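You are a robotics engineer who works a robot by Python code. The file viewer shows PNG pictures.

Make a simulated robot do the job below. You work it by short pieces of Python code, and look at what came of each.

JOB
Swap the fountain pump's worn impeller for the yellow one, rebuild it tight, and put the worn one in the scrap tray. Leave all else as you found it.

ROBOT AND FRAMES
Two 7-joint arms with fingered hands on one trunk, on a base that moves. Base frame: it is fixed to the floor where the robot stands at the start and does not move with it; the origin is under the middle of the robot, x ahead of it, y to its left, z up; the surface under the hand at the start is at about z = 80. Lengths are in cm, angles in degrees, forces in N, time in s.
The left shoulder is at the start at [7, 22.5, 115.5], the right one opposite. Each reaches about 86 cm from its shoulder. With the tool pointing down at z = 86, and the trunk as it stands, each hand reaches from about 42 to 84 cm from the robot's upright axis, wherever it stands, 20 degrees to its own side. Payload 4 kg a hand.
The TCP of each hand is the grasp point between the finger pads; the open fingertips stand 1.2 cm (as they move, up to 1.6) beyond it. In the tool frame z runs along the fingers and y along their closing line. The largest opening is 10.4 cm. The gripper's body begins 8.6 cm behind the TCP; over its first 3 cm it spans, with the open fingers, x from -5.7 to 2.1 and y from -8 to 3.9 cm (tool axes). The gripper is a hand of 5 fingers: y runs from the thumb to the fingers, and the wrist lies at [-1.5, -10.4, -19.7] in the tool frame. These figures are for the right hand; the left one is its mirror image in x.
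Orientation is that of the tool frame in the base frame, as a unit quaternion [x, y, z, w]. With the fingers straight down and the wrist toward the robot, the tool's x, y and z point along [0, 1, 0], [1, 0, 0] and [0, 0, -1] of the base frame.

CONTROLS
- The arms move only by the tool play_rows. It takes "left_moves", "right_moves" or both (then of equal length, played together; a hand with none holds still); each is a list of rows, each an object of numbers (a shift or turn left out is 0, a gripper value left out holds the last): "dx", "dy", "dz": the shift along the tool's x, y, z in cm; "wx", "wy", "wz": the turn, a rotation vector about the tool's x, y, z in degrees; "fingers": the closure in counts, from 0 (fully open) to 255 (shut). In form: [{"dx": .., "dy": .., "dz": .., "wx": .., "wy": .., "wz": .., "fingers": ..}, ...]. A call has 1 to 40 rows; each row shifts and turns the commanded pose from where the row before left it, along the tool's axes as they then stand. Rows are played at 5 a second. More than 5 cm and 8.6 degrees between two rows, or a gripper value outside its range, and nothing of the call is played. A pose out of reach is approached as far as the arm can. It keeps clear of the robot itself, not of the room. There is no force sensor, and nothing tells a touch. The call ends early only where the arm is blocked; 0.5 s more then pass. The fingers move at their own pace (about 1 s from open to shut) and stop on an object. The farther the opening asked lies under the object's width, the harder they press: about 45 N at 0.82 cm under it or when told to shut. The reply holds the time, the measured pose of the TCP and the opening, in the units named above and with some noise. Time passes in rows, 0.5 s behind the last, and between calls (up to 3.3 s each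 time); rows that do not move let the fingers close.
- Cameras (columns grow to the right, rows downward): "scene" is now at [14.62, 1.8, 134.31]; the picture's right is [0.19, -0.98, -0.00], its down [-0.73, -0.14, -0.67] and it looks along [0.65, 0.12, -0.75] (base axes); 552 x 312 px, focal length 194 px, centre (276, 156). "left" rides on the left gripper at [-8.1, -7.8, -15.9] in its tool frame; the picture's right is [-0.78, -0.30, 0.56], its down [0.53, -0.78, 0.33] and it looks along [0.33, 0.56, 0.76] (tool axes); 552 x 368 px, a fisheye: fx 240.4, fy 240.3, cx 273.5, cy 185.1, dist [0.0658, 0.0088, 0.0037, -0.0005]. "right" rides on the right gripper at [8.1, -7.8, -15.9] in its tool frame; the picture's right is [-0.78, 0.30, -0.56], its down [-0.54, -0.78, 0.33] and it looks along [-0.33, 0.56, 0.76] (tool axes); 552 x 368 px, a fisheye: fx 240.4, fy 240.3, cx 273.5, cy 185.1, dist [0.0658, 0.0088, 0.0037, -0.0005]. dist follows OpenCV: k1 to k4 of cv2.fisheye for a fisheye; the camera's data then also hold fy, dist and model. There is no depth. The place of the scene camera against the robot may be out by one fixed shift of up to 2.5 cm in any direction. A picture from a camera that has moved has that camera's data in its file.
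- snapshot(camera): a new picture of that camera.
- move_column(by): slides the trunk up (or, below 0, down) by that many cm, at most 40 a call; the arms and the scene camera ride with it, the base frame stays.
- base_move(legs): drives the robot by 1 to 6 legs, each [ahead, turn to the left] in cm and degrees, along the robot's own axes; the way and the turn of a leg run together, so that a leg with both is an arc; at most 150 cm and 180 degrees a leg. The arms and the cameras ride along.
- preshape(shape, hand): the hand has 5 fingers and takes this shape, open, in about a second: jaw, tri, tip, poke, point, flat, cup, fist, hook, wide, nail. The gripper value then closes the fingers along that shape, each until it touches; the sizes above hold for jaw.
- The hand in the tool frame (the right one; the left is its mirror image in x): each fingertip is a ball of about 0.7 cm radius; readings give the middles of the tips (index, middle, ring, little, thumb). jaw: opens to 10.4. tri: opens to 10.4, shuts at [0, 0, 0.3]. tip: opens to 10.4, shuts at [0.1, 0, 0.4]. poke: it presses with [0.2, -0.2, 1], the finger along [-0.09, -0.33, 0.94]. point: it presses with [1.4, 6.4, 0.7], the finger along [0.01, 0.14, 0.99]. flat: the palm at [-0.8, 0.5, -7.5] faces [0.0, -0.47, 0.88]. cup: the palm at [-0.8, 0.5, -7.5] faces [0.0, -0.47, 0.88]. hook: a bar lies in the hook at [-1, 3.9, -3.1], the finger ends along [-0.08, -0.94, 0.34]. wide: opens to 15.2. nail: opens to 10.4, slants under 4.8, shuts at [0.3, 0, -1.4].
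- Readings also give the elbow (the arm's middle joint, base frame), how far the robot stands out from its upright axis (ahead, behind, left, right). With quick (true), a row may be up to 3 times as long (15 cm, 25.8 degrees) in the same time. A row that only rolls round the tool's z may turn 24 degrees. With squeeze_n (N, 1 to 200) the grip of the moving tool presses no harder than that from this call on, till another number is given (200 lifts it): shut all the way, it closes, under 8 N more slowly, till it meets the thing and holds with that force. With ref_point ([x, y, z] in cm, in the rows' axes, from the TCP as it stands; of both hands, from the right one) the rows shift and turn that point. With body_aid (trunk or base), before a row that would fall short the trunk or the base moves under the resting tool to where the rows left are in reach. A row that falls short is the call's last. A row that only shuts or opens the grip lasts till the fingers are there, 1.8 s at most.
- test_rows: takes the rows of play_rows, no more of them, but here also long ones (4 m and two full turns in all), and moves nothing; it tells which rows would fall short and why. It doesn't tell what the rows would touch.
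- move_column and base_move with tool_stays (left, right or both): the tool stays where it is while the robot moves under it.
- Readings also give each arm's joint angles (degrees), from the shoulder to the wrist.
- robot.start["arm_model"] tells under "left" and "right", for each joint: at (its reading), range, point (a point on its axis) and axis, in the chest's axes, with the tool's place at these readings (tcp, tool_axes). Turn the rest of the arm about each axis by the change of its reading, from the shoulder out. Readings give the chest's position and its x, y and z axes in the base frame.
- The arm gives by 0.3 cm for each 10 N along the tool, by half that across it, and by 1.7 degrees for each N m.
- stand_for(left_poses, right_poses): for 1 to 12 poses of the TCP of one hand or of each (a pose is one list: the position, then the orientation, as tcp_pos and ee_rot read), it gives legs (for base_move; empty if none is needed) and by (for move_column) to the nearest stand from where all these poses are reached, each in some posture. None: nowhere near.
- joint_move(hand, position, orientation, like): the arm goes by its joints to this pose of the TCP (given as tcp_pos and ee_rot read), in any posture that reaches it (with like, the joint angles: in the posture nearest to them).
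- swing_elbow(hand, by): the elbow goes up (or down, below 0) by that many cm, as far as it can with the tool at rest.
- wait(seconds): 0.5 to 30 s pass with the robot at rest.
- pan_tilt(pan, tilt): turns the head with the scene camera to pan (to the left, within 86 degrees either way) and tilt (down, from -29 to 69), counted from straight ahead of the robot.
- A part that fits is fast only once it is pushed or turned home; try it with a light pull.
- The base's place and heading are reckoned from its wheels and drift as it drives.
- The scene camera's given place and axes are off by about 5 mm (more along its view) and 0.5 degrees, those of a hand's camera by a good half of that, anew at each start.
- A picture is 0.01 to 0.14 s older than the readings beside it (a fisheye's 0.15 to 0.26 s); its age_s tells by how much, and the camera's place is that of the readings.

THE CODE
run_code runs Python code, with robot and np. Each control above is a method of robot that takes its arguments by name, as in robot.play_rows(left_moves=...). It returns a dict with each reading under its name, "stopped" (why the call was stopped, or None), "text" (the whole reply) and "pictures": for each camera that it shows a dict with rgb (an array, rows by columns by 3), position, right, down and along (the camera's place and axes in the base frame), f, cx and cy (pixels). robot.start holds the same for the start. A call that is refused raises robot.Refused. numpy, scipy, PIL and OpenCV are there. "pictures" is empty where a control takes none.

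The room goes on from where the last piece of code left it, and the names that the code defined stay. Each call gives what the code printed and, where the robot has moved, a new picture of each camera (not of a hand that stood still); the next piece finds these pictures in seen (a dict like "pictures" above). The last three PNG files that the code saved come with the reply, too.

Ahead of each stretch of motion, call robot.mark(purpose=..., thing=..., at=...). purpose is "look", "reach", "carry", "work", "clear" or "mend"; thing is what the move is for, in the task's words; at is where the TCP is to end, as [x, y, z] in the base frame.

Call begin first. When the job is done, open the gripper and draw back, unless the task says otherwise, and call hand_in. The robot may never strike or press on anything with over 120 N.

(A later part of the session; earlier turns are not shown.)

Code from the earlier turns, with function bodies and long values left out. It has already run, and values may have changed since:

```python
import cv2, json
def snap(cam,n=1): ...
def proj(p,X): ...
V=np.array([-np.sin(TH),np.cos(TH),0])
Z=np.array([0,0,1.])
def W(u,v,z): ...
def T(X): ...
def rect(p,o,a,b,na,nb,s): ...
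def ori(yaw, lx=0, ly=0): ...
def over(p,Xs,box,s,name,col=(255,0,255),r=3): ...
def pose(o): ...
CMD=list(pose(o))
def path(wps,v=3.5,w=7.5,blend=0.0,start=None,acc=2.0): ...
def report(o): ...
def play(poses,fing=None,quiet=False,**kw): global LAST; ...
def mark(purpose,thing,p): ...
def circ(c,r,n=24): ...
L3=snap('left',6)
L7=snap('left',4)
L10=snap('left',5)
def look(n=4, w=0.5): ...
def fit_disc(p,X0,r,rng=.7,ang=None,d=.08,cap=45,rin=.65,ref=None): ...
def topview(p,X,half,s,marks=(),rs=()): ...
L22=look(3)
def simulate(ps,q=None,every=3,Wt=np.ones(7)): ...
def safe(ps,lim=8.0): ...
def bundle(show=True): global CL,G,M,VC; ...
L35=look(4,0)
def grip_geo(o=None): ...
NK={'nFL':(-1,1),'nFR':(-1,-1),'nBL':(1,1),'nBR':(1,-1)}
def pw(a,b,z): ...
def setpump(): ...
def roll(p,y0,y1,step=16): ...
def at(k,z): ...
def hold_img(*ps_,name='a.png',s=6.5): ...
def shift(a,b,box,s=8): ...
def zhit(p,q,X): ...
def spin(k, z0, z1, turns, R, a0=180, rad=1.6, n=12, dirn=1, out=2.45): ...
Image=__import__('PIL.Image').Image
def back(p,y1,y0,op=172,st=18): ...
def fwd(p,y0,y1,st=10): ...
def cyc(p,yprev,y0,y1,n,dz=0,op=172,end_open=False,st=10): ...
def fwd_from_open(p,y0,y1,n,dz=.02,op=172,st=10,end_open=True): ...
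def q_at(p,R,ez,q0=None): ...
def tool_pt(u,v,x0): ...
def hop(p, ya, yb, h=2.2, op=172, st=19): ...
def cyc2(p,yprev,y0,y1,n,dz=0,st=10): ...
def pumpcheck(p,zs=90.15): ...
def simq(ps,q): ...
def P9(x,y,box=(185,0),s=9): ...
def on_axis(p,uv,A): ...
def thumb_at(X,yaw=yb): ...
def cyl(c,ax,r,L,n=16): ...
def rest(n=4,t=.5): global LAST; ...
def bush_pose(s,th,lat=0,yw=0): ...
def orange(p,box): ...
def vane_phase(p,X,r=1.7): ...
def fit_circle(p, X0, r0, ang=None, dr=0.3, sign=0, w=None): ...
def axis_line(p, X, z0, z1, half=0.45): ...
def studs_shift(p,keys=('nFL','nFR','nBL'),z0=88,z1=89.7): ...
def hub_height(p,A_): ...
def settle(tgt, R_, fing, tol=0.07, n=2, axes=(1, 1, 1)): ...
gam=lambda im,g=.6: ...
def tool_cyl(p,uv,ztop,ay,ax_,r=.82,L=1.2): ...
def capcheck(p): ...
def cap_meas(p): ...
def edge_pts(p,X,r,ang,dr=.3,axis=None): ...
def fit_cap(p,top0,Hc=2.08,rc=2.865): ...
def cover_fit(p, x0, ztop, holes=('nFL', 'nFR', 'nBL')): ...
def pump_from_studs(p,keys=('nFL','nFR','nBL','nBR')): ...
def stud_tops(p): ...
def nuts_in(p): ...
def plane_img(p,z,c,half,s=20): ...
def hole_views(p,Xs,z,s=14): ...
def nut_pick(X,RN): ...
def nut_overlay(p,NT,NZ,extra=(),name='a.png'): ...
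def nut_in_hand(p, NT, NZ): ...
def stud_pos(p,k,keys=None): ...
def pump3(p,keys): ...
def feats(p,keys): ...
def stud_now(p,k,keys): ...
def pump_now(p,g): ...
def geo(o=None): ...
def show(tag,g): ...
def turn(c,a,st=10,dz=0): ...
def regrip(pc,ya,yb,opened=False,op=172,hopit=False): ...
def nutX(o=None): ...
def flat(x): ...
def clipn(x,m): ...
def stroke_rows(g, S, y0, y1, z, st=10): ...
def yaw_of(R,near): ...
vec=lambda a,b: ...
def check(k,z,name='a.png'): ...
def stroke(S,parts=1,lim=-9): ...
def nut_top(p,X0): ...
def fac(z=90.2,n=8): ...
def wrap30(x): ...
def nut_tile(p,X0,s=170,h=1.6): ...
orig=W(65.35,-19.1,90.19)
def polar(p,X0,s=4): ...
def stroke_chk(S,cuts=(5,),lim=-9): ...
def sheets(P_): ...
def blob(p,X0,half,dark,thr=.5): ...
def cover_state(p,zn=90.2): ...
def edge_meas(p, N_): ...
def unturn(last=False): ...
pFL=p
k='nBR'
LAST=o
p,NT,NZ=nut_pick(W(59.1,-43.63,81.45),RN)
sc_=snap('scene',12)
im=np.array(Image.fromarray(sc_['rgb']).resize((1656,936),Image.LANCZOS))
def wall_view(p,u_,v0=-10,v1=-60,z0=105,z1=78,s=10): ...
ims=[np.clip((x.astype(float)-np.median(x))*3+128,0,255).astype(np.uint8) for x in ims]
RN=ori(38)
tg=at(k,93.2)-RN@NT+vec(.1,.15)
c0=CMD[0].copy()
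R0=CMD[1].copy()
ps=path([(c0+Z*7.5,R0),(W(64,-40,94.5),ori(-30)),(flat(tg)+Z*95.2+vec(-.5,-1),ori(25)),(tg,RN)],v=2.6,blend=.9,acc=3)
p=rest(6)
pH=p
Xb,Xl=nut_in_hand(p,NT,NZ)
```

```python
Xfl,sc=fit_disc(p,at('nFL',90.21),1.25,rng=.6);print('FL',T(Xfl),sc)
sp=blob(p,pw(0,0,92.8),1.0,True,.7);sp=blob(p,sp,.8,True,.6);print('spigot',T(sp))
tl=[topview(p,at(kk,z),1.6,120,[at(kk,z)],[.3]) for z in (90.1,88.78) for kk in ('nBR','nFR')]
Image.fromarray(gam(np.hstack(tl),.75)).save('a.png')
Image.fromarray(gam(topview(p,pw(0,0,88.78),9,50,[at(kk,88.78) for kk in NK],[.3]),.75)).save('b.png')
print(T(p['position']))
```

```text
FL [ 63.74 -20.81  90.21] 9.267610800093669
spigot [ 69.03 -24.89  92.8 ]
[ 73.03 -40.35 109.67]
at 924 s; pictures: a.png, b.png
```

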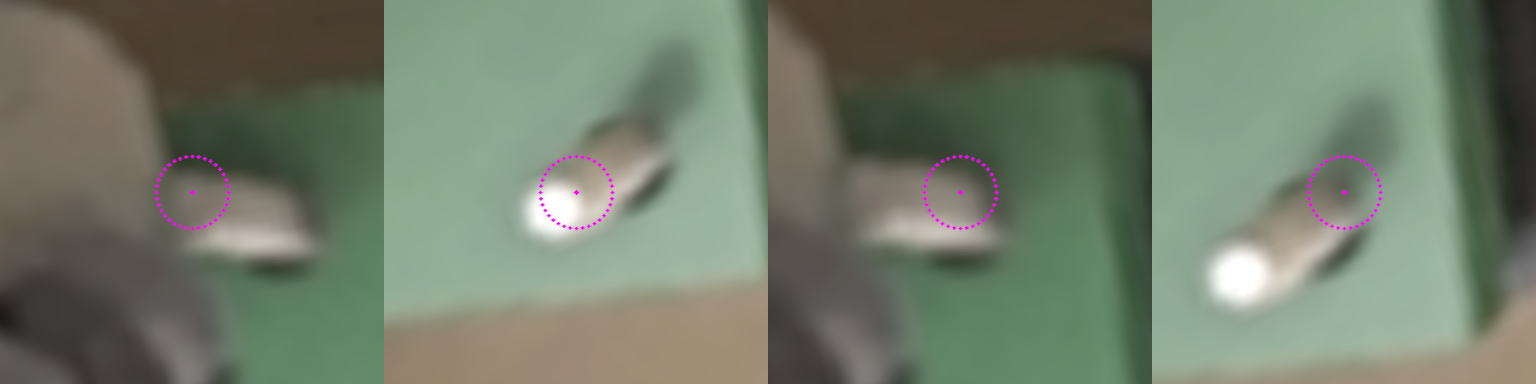

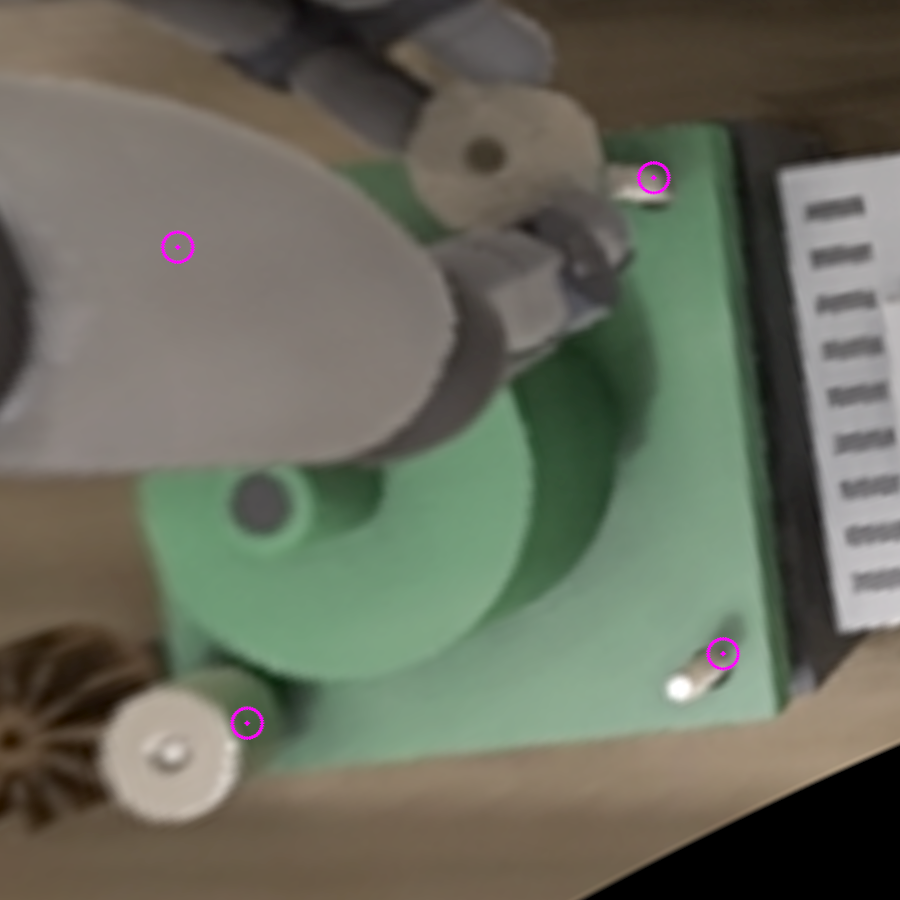

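```python
PP=np.array([69.08,-24.95,7.2]);setpump();print({kk:T(M[kk]) for kk in NK})
def refs(p):
    a,_=fit_disc(p,at('nFL',90.21),1.25,rng=.6);sp=blob(p,pw(0,0,92.8),1.0,True,.7);sp=blob(p,sp,.8,True,.6);fr=blob(p,at('nFR',90.1),.7,False,.85)
    return np.array([T(a),T(sp),T(fr)])[:,:2]
r0=refs(pH);print(r0)
tg=CMD[0]+vec(-.15,-.1);tg[2]=91.62
play(safe(path([(tg,RN)],v=.6),7.5),255,squeeze_n=8)
p=rest(6);Xb,Xl=nut_in_hand(p,NT,NZ);print('top',T(Xb),'low',T(Xl),'tcp',T(p['tcp'][0]));r1=refs(p);print(r1-r0)
Image.fromarray(gam(over(p,[at(kk,z) for kk in NK for z in (88.78,90.1)]+circ(Xb,1.25,24),(235,180,335,280),10,None,r=2),.75)).save('a.png')
```

```text
{'nFL': array([ 63.71, -20.78,  90.19]), 'nFR': array([ 64.91, -30.32,  90.19]), 'nBL': array([ 73.25, -19.58,  90.19]), 'nBR': array([ 74.45, -29.12,  90.19])}
[[ 63.75 -20.81]
 [ 69.03 -24.89]
 [ 64.92 -30.28]]
t 925.6 stop None tcp [ 74.57 -29.13  91.7 ] err [ 0.07 -0.    0.08] rot [-0.28 -0.23 -0.04] w 1.78 elbow [ 49.7  -9.2 120.3] q [55.0, 34.7, -56.0, 38.8, 26.3, -84.0, 106.5] chest z 135.17
top [ 74.55 -29.01  91.8 ] low [ 74.51 -29.05  90.8 ] tcp [ 74.55 -29.15  91.71]
[[ 0.24 -0.01]
 [ 0.28  0.01]
 [ 0.24 -0.05]]
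at 926 s; pictures: scene, left, a.png
```

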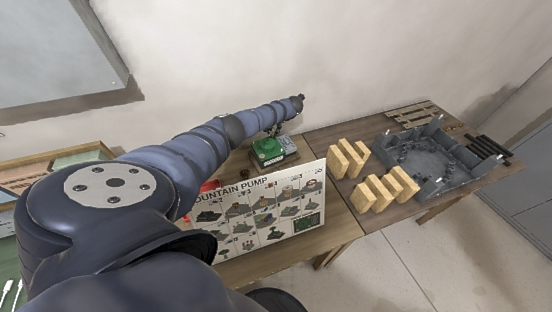

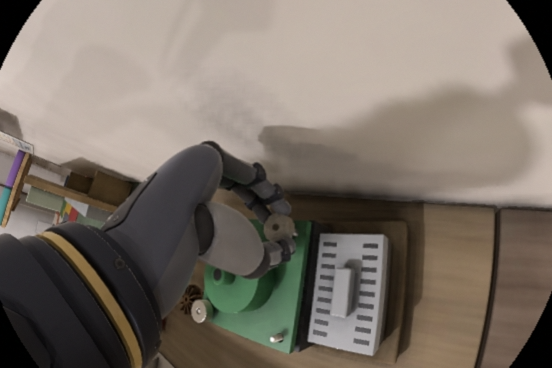

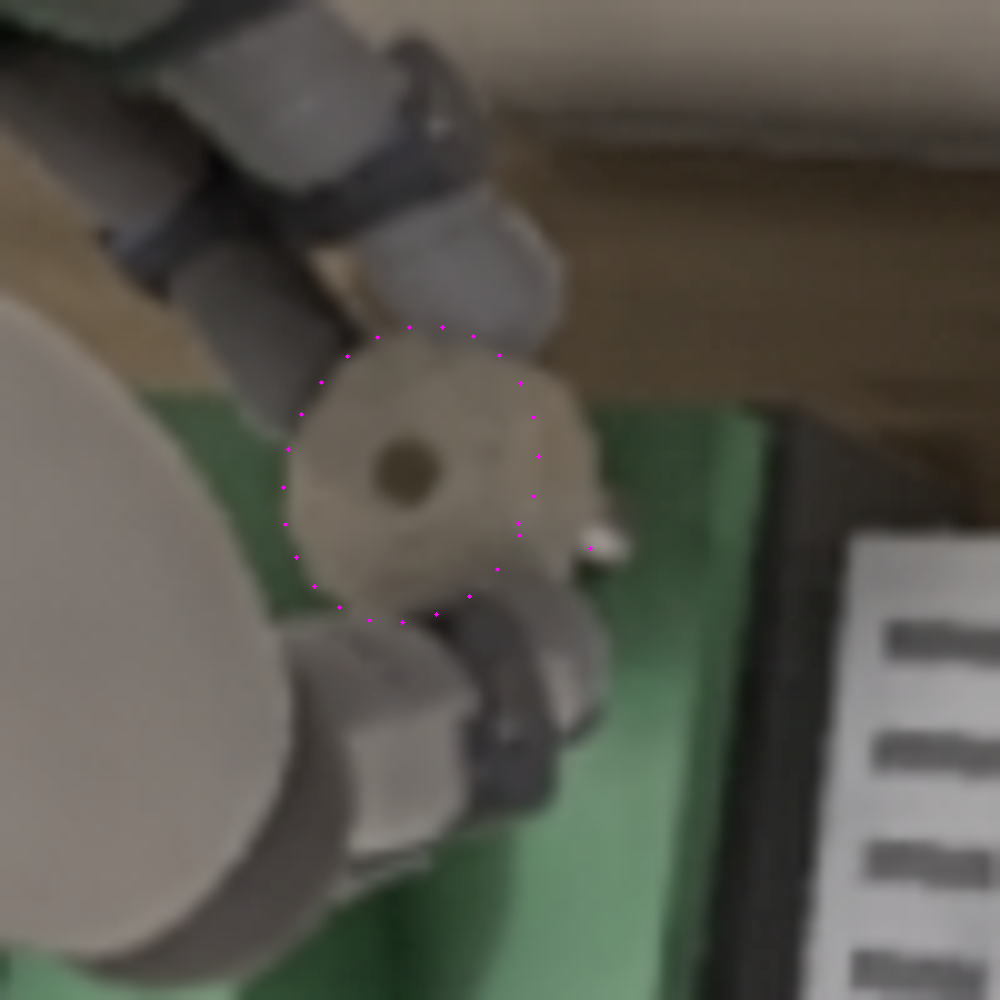

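```python
c0=CMD[0]+vec(.12,-.03);ps=[(c0-Z*.1,RN)]+path([(c0-Z*1.22,RN)],v=.3,start=(c0-Z*.1,RN))
play(safe(ps,7.5),255,squeeze_n=8);grip_geo()
p=rest(6);Xb,Xl=nut_in_hand(p,NT,NZ);print('top',T(Xb),'low',T(Xl),'tcp',T(p['tcp'][0]),'in tool',p['tcp'][1].T@(Xb-p['tcp'][0]),NT);r1=refs(p);print(r1-r0)
nut_overlay(p,NT,NZ)
```

```text
t 927.7 stop None tcp [ 74.51 -29.21  90.58] err [-0.11 -0.05  0.18] rot [-0.12 -0.19 -0.04] w 1.67 elbow [ 48.9  -9.8 119.9] q [55.3, 32.7, -56.1, 34.2, 25.7, -81.3, 105.8] chest z 135.17
  tips [[-0.85, 1.29, 0.36], [0.9, 1.56, 0.23], [-0.02, -1.68, 0.29]] centre [ 0.25 -0.  ] R 1.7 windup -1.0
top [ 74.48 -29.13  90.67] low [ 74.44 -29.13  89.67] tcp [ 74.52 -29.22  90.58] in tool [ 0.09  0.03 -0.09] [ 0.06  0.11 -0.09]
[[ 0.02 -0.04]
 [ 0.02 -0.02]
 [ 0.02 -0.04]]
at 928 s; pictures: scene, left, a.png
```

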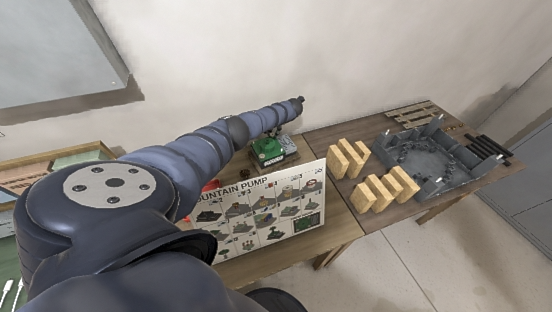

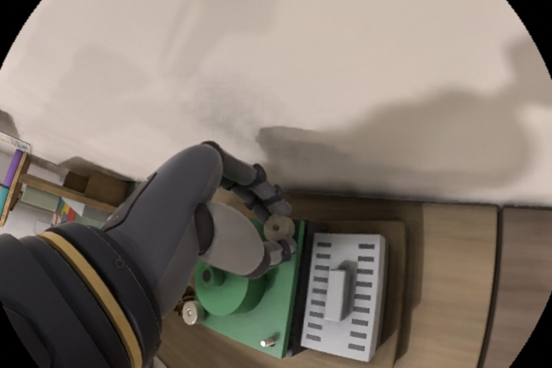

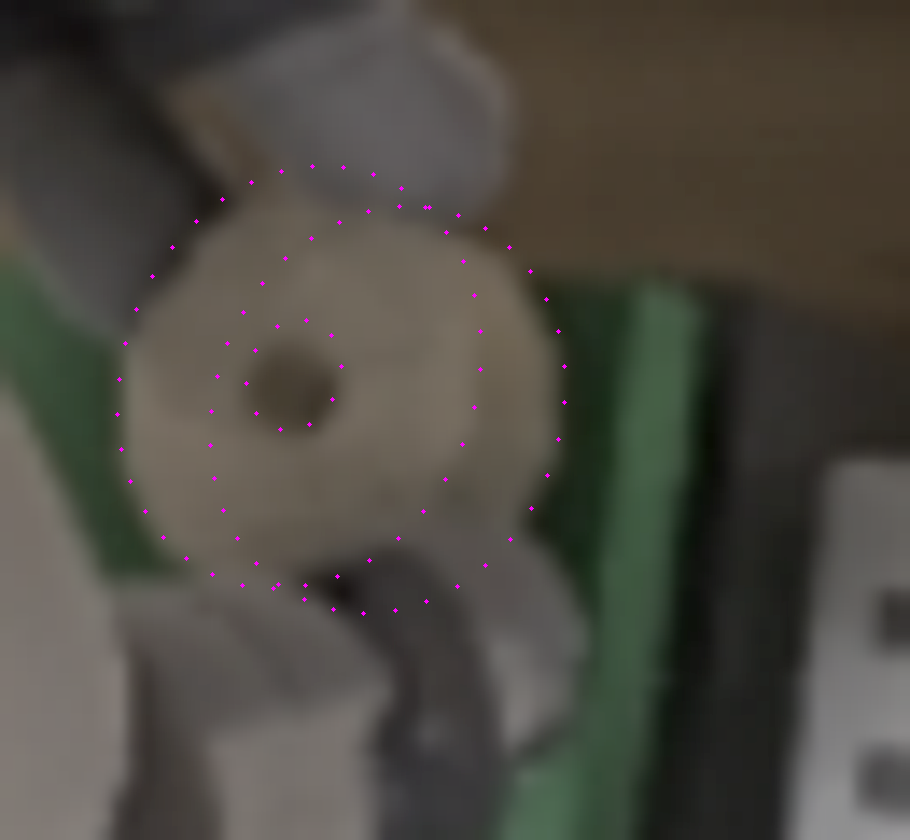

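```python
mark('work','screw the back-right nut down',at(k,90.1))
g=nutX();S=dict(y0=38,y1=-92,yaw=38,zc=90.2,e0=vec(-.08,-.03),e1=vec(-.1,-.1),N=g['N'].copy(),home=g['N']+vec(-.1,0),sum=0.,hop=True);show('start',g)
g['d']*=.7;ps=stroke_rows(g,S,38,-92,90.22);safe(ps,7.5)
for c_ in np.split(np.arange(len(ps)),[9]):
    play([ps[i] for i in c_],255,quiet=True,squeeze_n=8);g=nutX();y=yaw_of(CMD[1],38);S['sum']+=S['yaw']-y;S['yaw']=y;show('  %4.0f'%S['sum'],g)
    if g['wu']<-9 or g['w']<1.3: break
report(LAST)
p=check(k,90.58);Image.fromarray(gam(over(p,[],(150,100,420,368),4,None,r=2),.7)).save('b.png')
```

```text
start cc [ 0.25 -0.  ] r 1.70 wu -1 w 1.67 rz -0.0 X [ 74.36 -29.03  90.58] e [-0.1  -0.06  0.18] thumb [-0.02 -1.68]
    85 cc [0.31 0.05] r 1.70 wu -3 w 1.64 rz -0.2 X [ 74.5 -29.   90.6] e [-0.21 -0.15  0.32] thumb [-0.11 -1.6 ]
   130 cc [0.31 0.05] r 1.70 wu -3 w 1.62 rz 0.1 X [ 74.47 -29.11  90.65] e [-0.27 -0.12  0.43] thumb [-0.11 -1.6 ]
t 931.8 stop None tcp [ 74.16 -29.05  90.65] err [-0.27 -0.12  0.43] rot [-0.06 -0.45  0.09] w 1.62 elbow [ 52.4  -1.3 120.9] q [49.0, 48.5, -51.7, 31.7, 108.4, -51.9, -70.2] chest z 135.18
cam [ 74.37 -29.23  90.58] [0.22 0.16 0.07]
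at 932 s; pictures: scene, left, a.png, b.png
```

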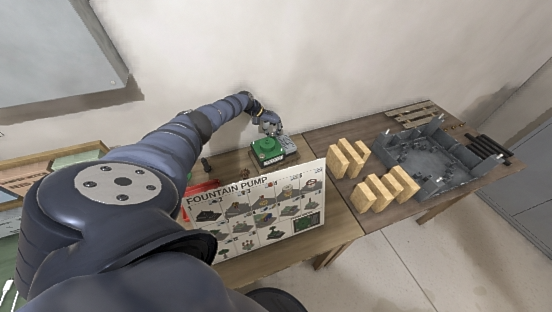

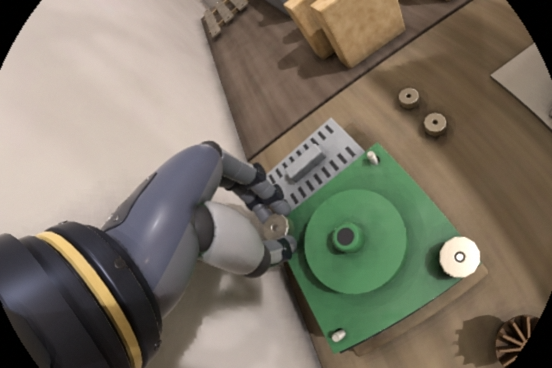

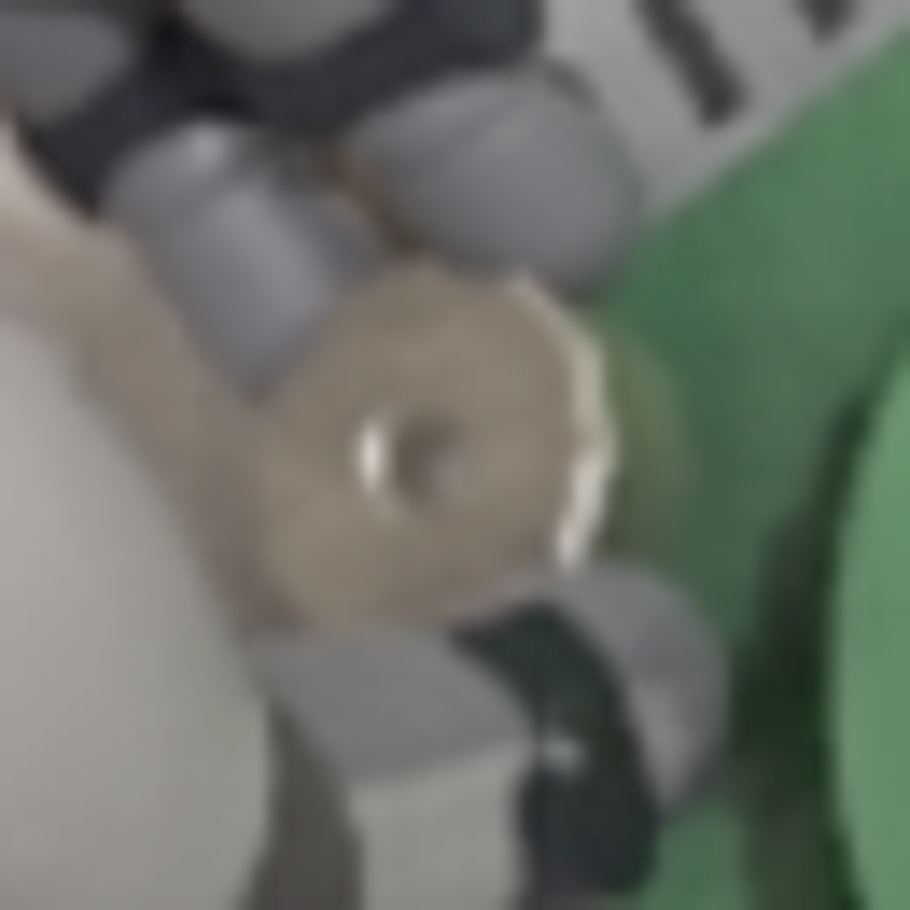

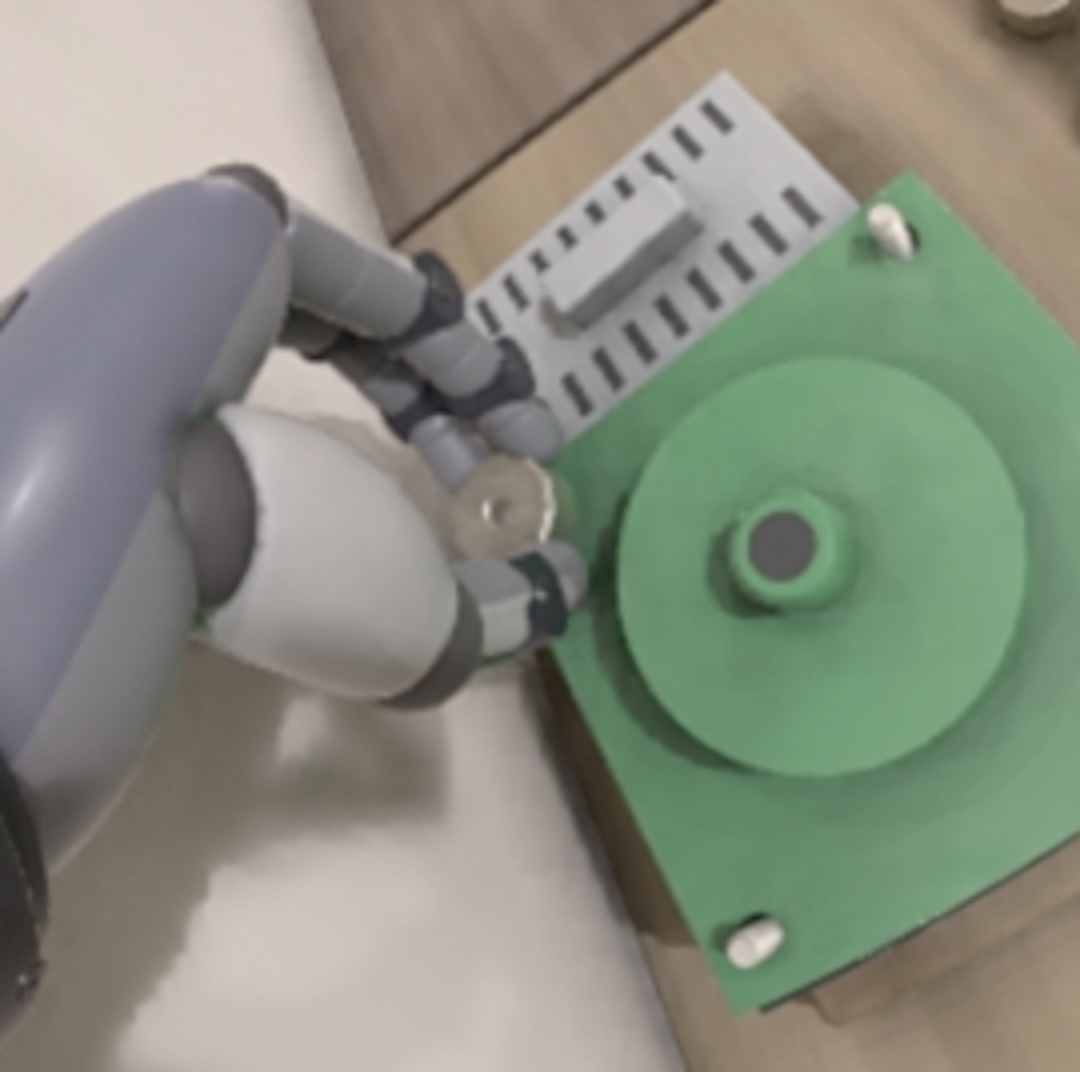

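```python
pBR=[p];S['zc']=90.15;S['e1']=vec(-.2,-.12)
def stroke(S,parts=1,lim=-9):
    y0,y1=S['y0'],S['y1'];g=nutX();z=S['zc'];S['N']=S['N']*.6+g['N']*.4
    Cs=flat(S['N']-S['e0'])+Z*z
    ps,f=regrip(Cs,S['yaw'],y0,hopit=S.get('hop',False));play(safe(ps,7.5),f,quiet=True,squeeze_n=S.get('sq',8));S['yaw']=y0
    g=nutX();S['e0']+=.3*(flat(g['e'])-S['e0']);S['N']+=.3*(g['N']-S['N']);show(' grip',g)
    if g['w']<1.4 or abs(g['d'][0])>.45: print('POOR GRIP');return False
    g['d']*=.7;g['N']=S['N'];dz=abs(y1-y0)/3600
    ps=stroke_rows(g,S,y0,y1,z-dz*(z>89.9));safe(ps,7.5);ch=np.array_split(np.arange(len(ps)),parts)
    for c_ in ch:
        play([ps[i] for i in c_],255,quiet=True);g=nutX();y=yaw_of(CMD[1],y0);S['sum']+=S['yaw']-y;S['yaw']=y;show('  %4.0f'%S['sum'],g);S['left']=ps[c_[-1]+1:]
        if g['wu']<lim or g['w']<1.3: print('RESISTS');return False
    S['e1']+=.3*(flat(g['e'])-S['e1']);S['zc']=max(S['zc']-dz,89.88);return True
for i in range(6):
    if not stroke(S): break
p=check(k,90.36);pBR.append(p);print(refs(pBR[0]),refs(p))
```

```text
grip cc [-0.01  0.14] r 1.76 wu 0 w 2.00 rz 0.1 X [ 74.53 -29.17  90.44] e [-0.11 -0.15  0.29] thumb [ 0.03 -1.62]
   260 cc [-0.13  0.15] r 1.69 wu -2 w 1.78 rz -0.2 X [ 74.33 -29.04  90.47] e [-0.25 -0.07  0.36] thumb [-0.14 -1.54]
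 grip cc [-0.07  0.15] r 1.73 wu 0 w 1.83 rz 0.1 X [ 74.44 -29.1   90.34] e [-0.19 -0.06  0.23] thumb [ 0.01 -1.58]
   390 cc [-0.15  0.12] r 1.71 wu -0 w 1.77 rz 0.1 X [ 74.45 -29.04  90.34] e [-0.16 -0.1   0.26] thumb [ 0.01 -1.58]
 grip cc [0.16 0.07] r 1.74 wu -1 w 1.54 rz 0.1 X [ 74.38 -29.05  90.21] e [-0.09 -0.15  0.13] thumb [-0.02 -1.66]
   520 cc [0.14 0.03] r 1.71 wu -2 w 1.53 rz 0.1 X [ 74.55 -29.07  90.45] e [-0.18 -0.16  0.41] thumb [-0.15 -1.66]
 grip cc [0.15 0.12] r 1.71 wu 1 w 1.70 rz -0.0 X [ 74.4  -29.07  90.4 ] e [-0.13 -0.23  0.36] thumb [ 0.   -1.59]
   650 cc [0.29 0.15] r 1.78 wu -2 w 1.70 rz -0.2 X [ 74.79 -29.07  90.42] e [-0.09 -0.08  0.41] thumb [-0.07 -1.59]
 grip cc [ 0.01 -0.05] r 1.71 wu 1 w 1.69 rz -0.0 X [ 74.53 -29.26  90.19] e [-0.08 -0.23  0.18] thumb [-0.01 -1.76]
Traceback (most recent call last):
  File "code239", line 15, in <module>
    if not stroke(S): break
           ~~~~~~^^^
  File "code239", line 9, in stroke
    ps=stroke_rows(g,S,y0,y1,z-dz*(z>89.9));safe(ps,7.5);ch=np.array_split(np.arange(len(ps)),parts)
                                            ~~~~^^^^^^^^
  File "code51", line 4, in safe
    assert mc>lim and q[1]<85 and q[2]>-130,(mc,q.round(0))
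           ^^^^^^^^^^^^^^^^^^^^^^^^^^^^^^^^
AssertionError: (np.float64(6.103407136796942), array([ 46.,  40., -18.,  25.,  79., -60., -74.]))
at 971 s; pictures: scene, left
```

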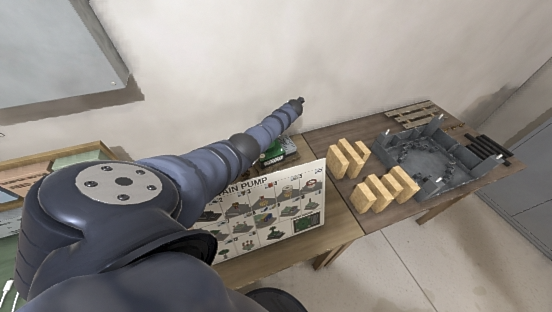

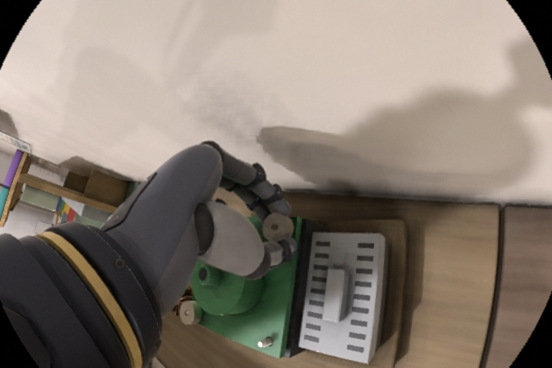

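```python
report(LAST);print(simulate([tuple(CMD)],every=1))
for ez in (118,120,122,124): 
    q,e_=q_at(CMD[0],CMD[1],ez);print(ez,q.round(0),round(e_,2),simulate(roll(CMD[0],38,-92,10),q,every=0))
```

```text
t 971.0 stop None tcp [ 74.58 -29.24  90.19] err [-0.08 -0.23  0.18] rot [ 0.19 -0.12 -0.04] w 1.69 elbow [ 45.5 -11.4 116.5] q [48.2, 23.4, -14.7, 33.1, -10.8, -82.1, 94.4] chest z 135.27
[ 74.7 -29.   90. ] e 0.0 clr 8.8 elbow [ 45. -11. 116.] [ 48.  23. -15.  33. -11. -82.  94.]
(array([ 48.2 ,  23.5 , -14.58,  32.84, -10.66, -81.8 ,  94.31]), np.float64(8.776424295670251))
118 [ 51.  29. -37.  33.   9. -82. 101.] 0.0 (array([ 47.73,  43.63, -35.32,  25.61,  94.62, -56.62, -73.21]), np.float64(10.509592168789592))
120 [ 56.  33. -59.  33.  28. -80. 106.] 0.0 (array([ 50.65,  45.83, -51.16,  25.6 , 108.82, -53.47, -74.01]), np.float64(13.686720182011653))
122 [ 61.  34. -79.  33.  44. -77. 111.] 0.0 (array([ 53.61,  47.11, -64.29,  25.58, 120.6 , -51.15, -75.37]), np.float64(16.144639440228055))
124 [  67.   34. -100.   33.   60.  -73.  114.] 0.0 (array([ 56.24,  47.76, -74.84,  25.55, 130.16, -49.52, -76.9 ]), np.float64(17.29951596955344))
at 971 s; pictures: none, as the robot has not moved
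```

```python
o=robot.swing_elbow(hand='left',by=float(122-LAST['left_elbow'][2]));LAST=o;report(o)
def finish_stroke(S,parts=1,lim=-9):
    y0,y1=S['y0'],S['y1'];g=nutX();z=S['zc'];show(' grip',g);g['d']*=.7;g['N']=S['N'];dz=abs(y1-y0)/3600
    ps=stroke_rows(g,S,y0,y1,z-dz*(z>89.9));safe(ps,7.5)
    for c_ in np.array_split(np.arange(len(ps)),parts):
        play([ps[i] for i in c_],255,quiet=True);g=nutX();y=yaw_of(CMD[1],y0);S['sum']+=S['yaw']-y;S['yaw']=y;show('  %4.0f'%S['sum'],g);S['left']=ps[c_[-1]+1:]
        if g['wu']<lim or g['w']<1.3: print('RESISTS');return False
    S['zc']=max(S['zc']-dz,89.88);return True
if finish_stroke(S):
    for i in range(3):
        if not stroke(S): break
report(LAST);p=check(k,90.3);pBR.append(p);print(refs(pBR[0]),refs(p))
```

```text
t 972.8 stop None tcp [ 74.58 -29.24  90.19] err [-0.07 -0.24  0.18] rot [ 0.19 -0.12 -0.04] w 1.71 elbow [ 49.5 -10.1 121.7] q [60.5, 34.1, -75.7, 33.1, 41.2, -77.9, 110.2] chest z 135.24
 grip cc [ 0.06 -0.03] r 1.73 wu -1 w 1.71 rz -0.0 X [ 74.52 -29.21  90.19] e [-0.07 -0.24  0.18] thumb [-0.01 -1.76]
   780 cc [ 0.1  -0.07] r 1.72 wu -2 w 1.64 rz -0.2 X [ 74.48 -28.98  90.18] e [-0.33 -0.05  0.21] thumb [-0.08 -1.78]
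 grip cc [0.13 0.01] r 1.76 wu -2 w 1.73 rz -0.3 X [ 74.33 -29.2   90.55] e [-0.19 -0.34  0.58] thumb [-0.05 -1.74]
   910 cc [0.08 0.04] r 1.70 wu -2 w 1.65 rz -0.0 X [ 74.46 -29.08  90.43] e [-0.19 -0.11  0.5 ] thumb [-0.17 -1.64]
 grip cc [-0.06  0.03] r 1.84 wu 0 w 1.50 rz -0.3 X [ 74.51 -29.16  90.25] e [-0.1  -0.19  0.32] thumb [ 0.03 -1.81]
  1040 cc [-0.26  0.09] r 1.64 wu -2 w 1.43 rz -0.1 X [ 74.54 -29.22  90.22] e [ 0.08 -0.21  0.32] thumb [-0.06 -1.54]
 grip cc [0.08 0.17] r 1.72 wu -2 w 1.81 rz -0.3 X [ 74.56 -28.95  90.41] e [-0.11 -0.1   0.51] thumb [-0.06 -1.54]
  1170 cc [-0.08  0.17] r 1.71 wu -1 w 1.82 rz 0.1 X [ 74.32 -29.14  90.36] e [-0.18 -0.18  0.46] thumb [-0.06 -1.54]
t 1002.5 stop None tcp [ 74.4  -28.97  90.36] err [-0.18 -0.18  0.46] rot [0.03 0.23 0.09] w 1.82 elbow [ 52.   -2.1 120.4] q [48.1, 46.5, -44.6, 29.1, 102.7, -54.5, -71.3] chest z 135.15
cam [ 74.39 -29.24  90.3 ] [-0.    0.27  0.06]
[[ 63.86 -20.44]
 [ 69.1  -24.87]
 [ 64.68 -29.99]] [[ 63.62 -20.86]
 [ 69.96 -24.78]
 [ 64.76 -30.12]]
at 1002 s; pictures: scene, left, a.png
```

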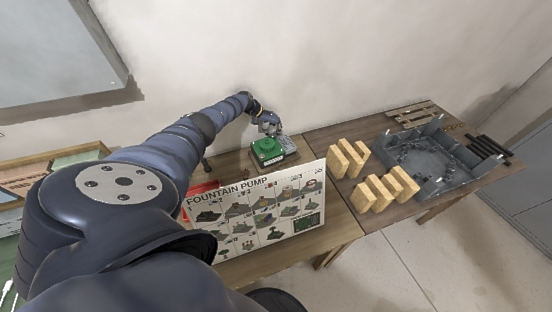

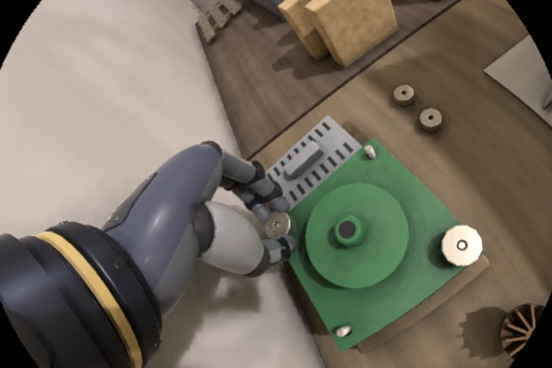

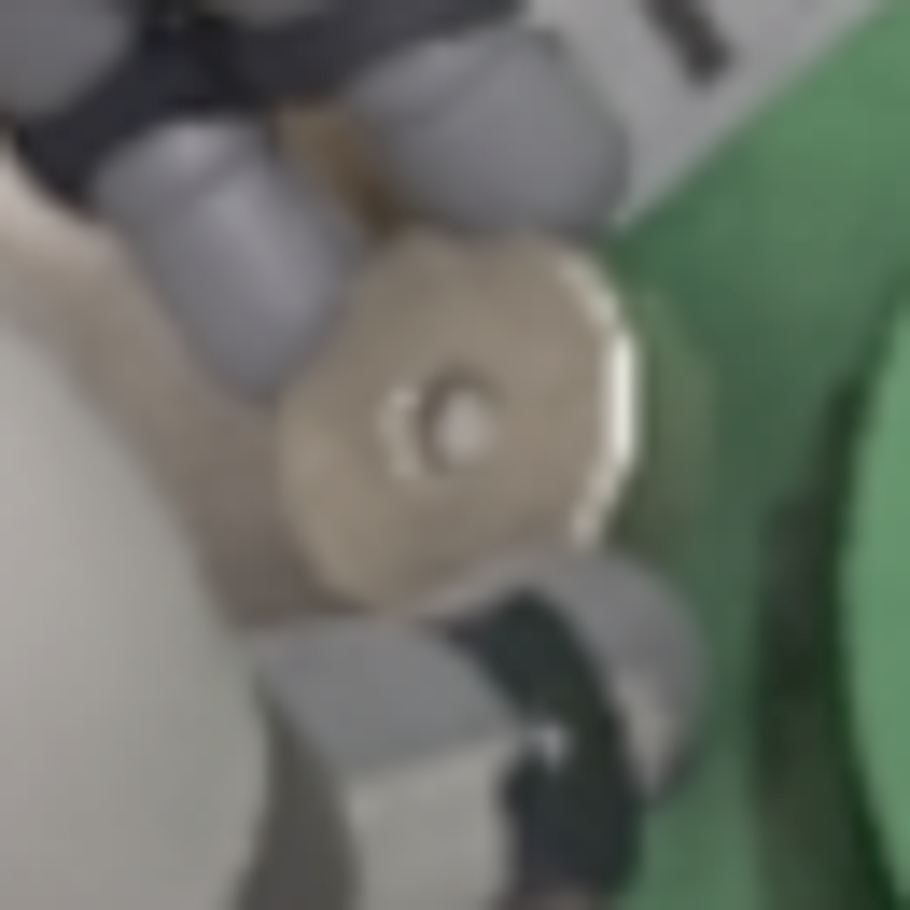

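```python
def tilt_meas(p):
    sp,s1=fit_disc(p,pw(0,0,92.8),.55,rng=.5,d=.08,rin=.3,cap=60)
    dm,s2=fit_disc(p,pw(0,0,91.5),3.45,rng=.5,d=.1,rin=.85,cap=80)
    fl,_=fit_disc(p,at('nFL',90.2),1.25,rng=.6);br,_=fit_disc(p,at('nBR',90.2),1.25,rng=.6)
    return 'spig',T(sp)[:2].round(2),'dome',T(dm)[:2].round(2),'FL',T(fl)[:2].round(2),'BR',T(br)[:2].round(2),'sp-dome',T(sp-dm)[:2].round(2),'sp-mid',T(sp-(fl+br)/2)[:2].round(2)
for q in pBR: print(tilt_meas(q))
Image.fromarray(gam(np.hstack([nut_tile(L35,orig),nut_tile(pFL,pFL['N']),nut_tile(p,at(k,90.25))]),.75)).save('a.png')
Image.fromarray(gam(np.hstack([topview(q,pw(0,0,88.78),8,50,[at(kk,88.78) for kk in NK],[.3]) for q in pBR]),.75)).save('b.png')
```

```text
('spig', array([ 69.1 , -24.86]), 'dome', array([ 69.11, -24.82]), 'FL', array([ 63.86, -20.44]), 'BR', array([ 74.53, -29.43]), 'sp-dome', array([-0.  , -0.04]), 'sp-mid', array([-0.1 ,  0.08]))
('spig', array([ 69.04, -25.01]), 'dome', array([ 69.02, -24.99]), 'FL', array([ 63.62, -20.86]), 'BR', array([ 74.42, -29.31]), 'sp-dome', array([ 0.02, -0.03]), 'sp-mid', array([0.02, 0.07]))
at 1002 s; pictures: a.png, b.png
```

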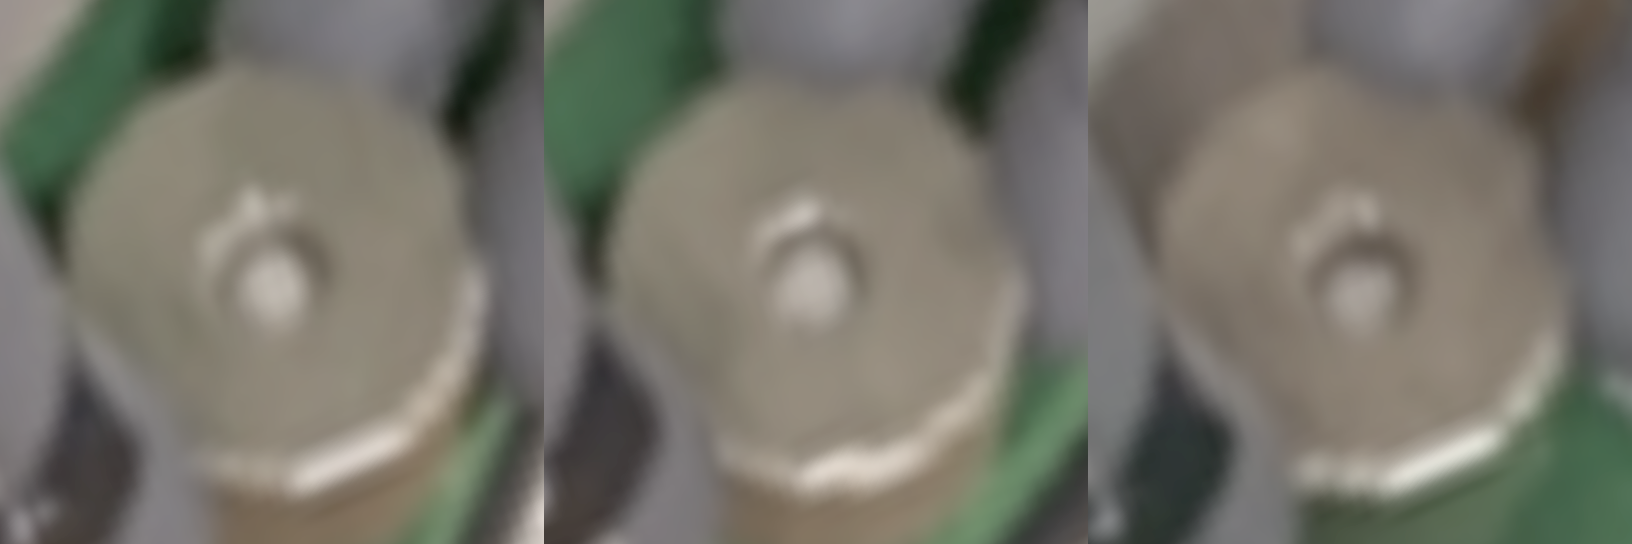

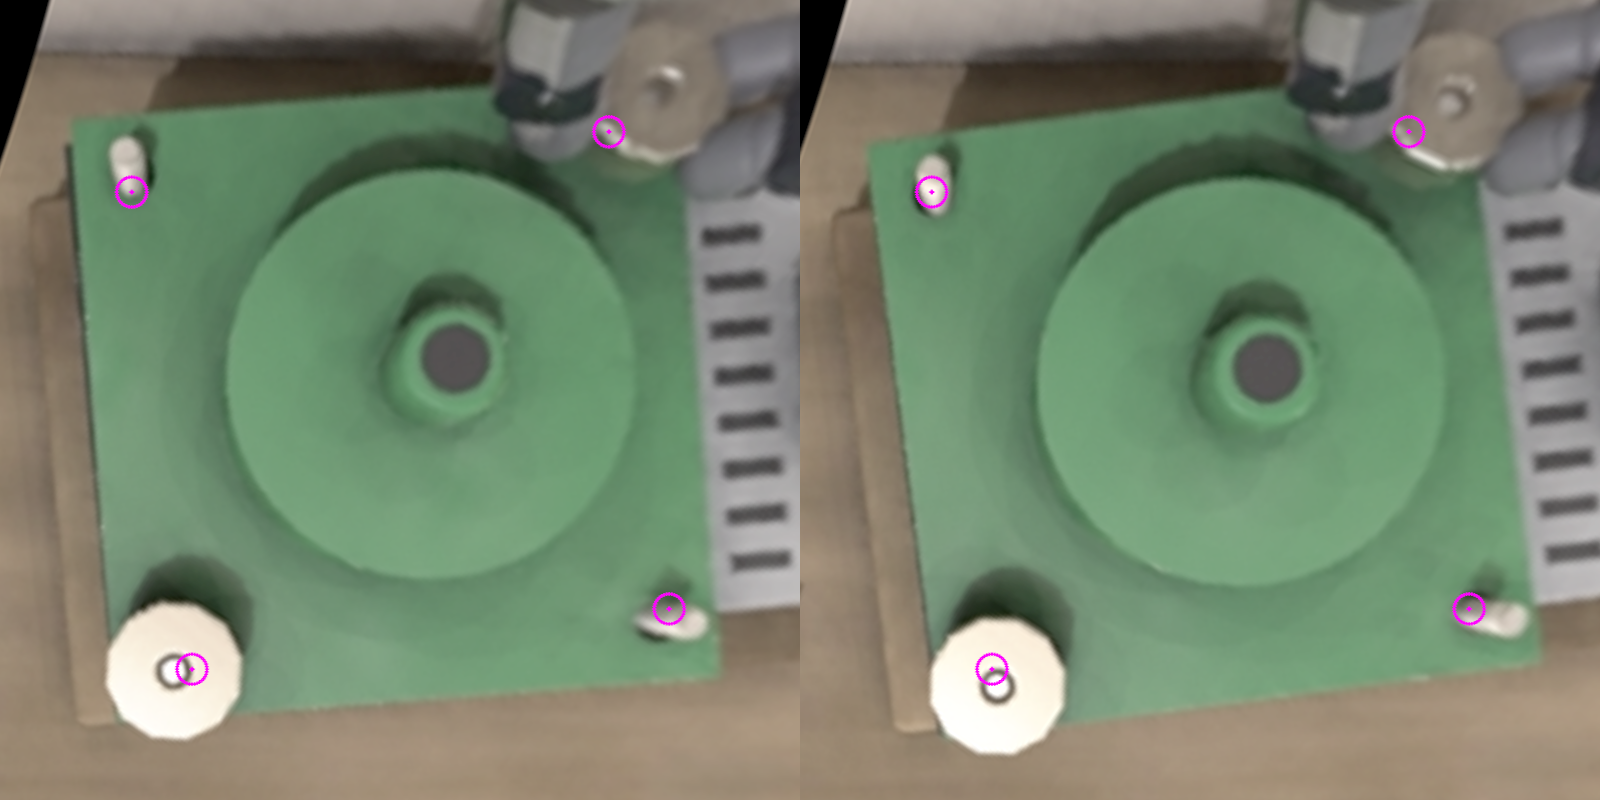

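```python
S['zc']=89.8
def stroke(S,parts=1,lim=-9):
    y0,y1=S['y0'],S['y1'];g=nutX();z=S['zc'];S['N']=S['N']*.6+g['N']*.4
    Cs=flat(S['N']-S['e0'])+Z*z
    ps,f=regrip(Cs,S['yaw'],y0,hopit=S.get('hop',False));play(safe(ps,7.5),f,quiet=True,squeeze_n=S.get('sq',8));S['yaw']=y0
    g=nutX();S['e0']+=.3*(flat(g['e'])-S['e0']);S['N']+=.3*(g['N']-S['N']);show(' grip',g)
    if g['w']<1.4 or abs(g['d'][0])>.45: print('POOR GRIP');return False
    g['d']*=.7;g['N']=S['N'];dz=min(abs(y1-y0)/3600,max(z-S.get('zmin',89.88),0))
    ps=stroke_rows(g,S,y0,y1,z-dz);safe(ps,7.5);ch=np.array_split(np.arange(len(ps)),parts)
    for c_ in ch:
        play([ps[i] for i in c_],255,quiet=True);g=nutX();y=yaw_of(CMD[1],y0);S['sum']+=S['yaw']-y;S['yaw']=y;show('  %4.0f'%S['sum'],g);S['left']=ps[c_[-1]+1:]
        if g['wu']<lim or g['w']<1.3: print('RESISTS');return False
    S['e1']+=.3*(flat(g['e'])-S['e1']);S['zc']=z-dz;return True
for i in range(2):
    if not stroke(S,3,-7): break
report(LAST);snap('left',2);p=look(8,0);pBR.append(p)
if S['yaw']<-60: print(tilt_meas(p))
Image.fromarray(gam(np.hstack([nut_tile(L35,orig),nut_tile(pBR[-2],at(k,90.25)),nut_tile(p,at(k,90.2))]),.75)).save('a.png')
```

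```text
grip cc [0.09 0.13] r 1.68 wu -2 w 1.62 rz -0.4 X [ 74.33 -29.06  90.32] e [-0.23 -0.2   0.52] thumb [-0.06 -1.54]
  1215 cc [-0.02  0.13] r 1.73 wu 0 w 1.59 rz -0.3 X [ 74.54 -29.08  90.38] e [-0.04 -0.15  0.58] thumb [-0.05 -1.6 ]
  1265 cc [-0.07  0.11] r 1.78 wu 1 w 1.59 rz -0.1 X [ 74.32 -29.23  90.33] e [-0.18 -0.3   0.53] thumb [-0.03 -1.67]
  1300 cc [0.1  0.05] r 1.72 wu 1 w 1.58 rz -0.2 X [ 74.64 -29.11  90.35] e [-0.02 -0.26  0.55] thumb [ 0.   -1.67]
 grip cc [0.14 0.13] r 1.72 wu -1 w 1.67 rz -0.1 X [ 74.43 -29.07  90.39] e [-0.2  -0.27  0.59] thumb [-0.07 -1.58]
  1345 cc [0.12 0.13] r 1.72 wu -1 w 1.68 rz 0.1 X [ 74.55 -28.97  90.34] e [-0.09 -0.19  0.54] thumb [-0.07 -1.58]
  1395 cc [0.15 0.1 ] r 1.75 wu 1 w 1.72 rz 0.2 X [ 74.49 -29.08  90.31] e [-0.16 -0.29  0.51] thumb [ 0.03 -1.65]
  1430 cc [0.14 0.2 ] r 1.67 wu 1 w 1.75 rz 0.2 X [ 74.52 -29.17  90.29] e [-0.11 -0.21  0.49] thumb [ 0.08 -1.47]
t 1021.5 stop None tcp [ 74.39 -28.97  90.29] err [-0.11 -0.21  0.49] rot [-0.24 -0.08  0.21] w 1.75 elbow [ 51.2  -2.5 119.8] q [45.2, 44.5, -31.8, 29.6, 91.7, -56.9, -70.8] chest z 135.29
('spig', array([ 68.97, -24.95]), 'dome', array([ 68.96, -24.91]), 'FL', array([ 63.71, -20.84]), 'BR', array([ 74.45, -29.24]), 'sp-dome', array([ 0.01, -0.04]), 'sp-mid', array([-0.11,  0.09]))
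at 1021 s; pictures: scene, a.png
```

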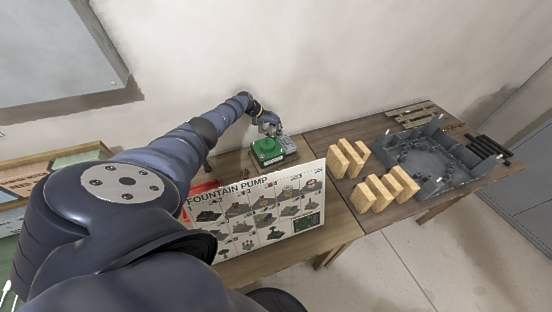

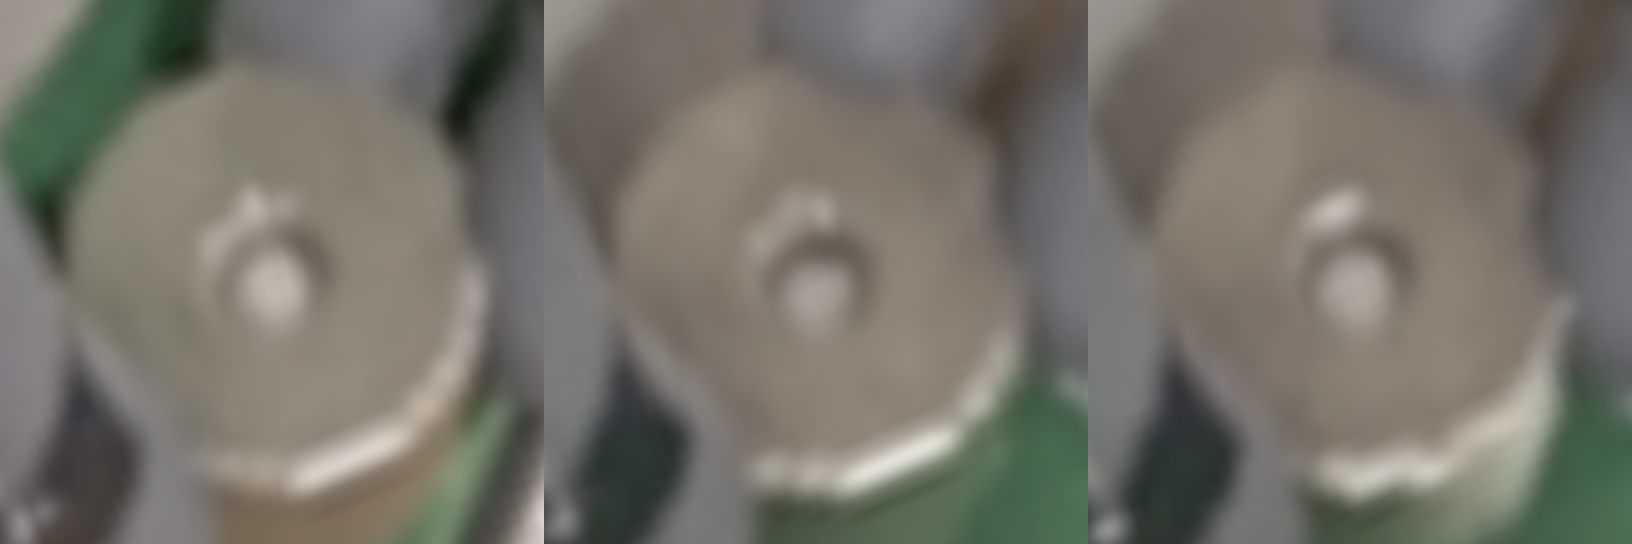

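```python
def regrip(pc,ya,yb,opened=False,op=172,hopit=False):
    p0=CMD[0].copy()
    if hopit:
        ps,f=hop(pc,ya,yb);ps[0]=(p0,CMD[1].copy());ps+=[(pc-Z*.01,ori(yb))];f+=[op]
    else:
        sg=np.sign(yb-ya);m=int(np.ceil((abs(yb-ya)-16)/17));ys=np.r_[np.linspace(ya+8*sg,yb-8*sg,m+1),yb]
        ps=[(p0,CMD[1].copy())]+[(pc,ori(y)) for y in ys];f=[op]*len(ps)
    if opened: ps=ps[1:];f=f[1:]
    return ps+[ps[-1]],f+[255]
S['zc']=89.85;S['zmin']=89.85
stroke(S,3,-7)
report(LAST);snap('left',2);p=look(8,0);pBR.append(p)
if S['yaw']<-60: print(tilt_meas(p))
Image.fromarray(gam(np.hstack([nut_tile(L35,orig),nut_tile(pBR[-2],at(k,90.2)),nut_tile(p,at(k,90.2))]),.75)).save('a.png')
Image.fromarray(gam(np.hstack([topview(q,pw(0,0,88.78),8,50) for q in pBR[-2:]]),.75)).save('b.png')
```

```text
grip cc [ 0.05 -0.04] r 1.73 wu -1 w 1.88 rz -0.0 X [ 74.48 -29.14  90.29] e [-0.07 -0.16  0.45] thumb [-0.12 -1.77]
  1475 cc [-0.14  0.02] r 1.74 wu 0 w 1.72 rz -0.2 X [ 74.37 -29.27  90.41] e [-0.24 -0.2   0.57] thumb [-0.08 -1.72]
  1525 cc [-0.14 -0.03] r 1.79 wu 1 w 1.66 rz -0.1 X [ 74.26 -29.15  90.4 ] e [-0.2  -0.21  0.55] thumb [-0.03 -1.82]
  1560 cc [-0.13  0.06] r 1.74 wu -2 w 1.74 rz 0.1 X [ 74.58 -29.04  90.25] e [ 0.12 -0.08  0.4 ] thumb [-0.06 -1.68]
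t 1030.8 stop None tcp [ 74.71 -28.98  90.25] err [ 0.12 -0.08  0.4 ] rot [0.02 0.11 0.09] w 1.74 elbow [ 51.1  -2.9 119.3] q [45.6, 42.6, -25.3, 27.8, 85.4, -59.0, -71.5] chest z 135.18
('spig', array([ 69.12, -24.81]), 'dome', array([ 69.11, -24.77]), 'FL', array([ 63.87, -20.68]), 'BR', array([ 74.54, -29.06]), 'sp-dome', array([ 0.02, -0.03]), 'sp-mid', array([-0.08,  0.07]))
at 1031 s; pictures: scene, a.png, b.png
```

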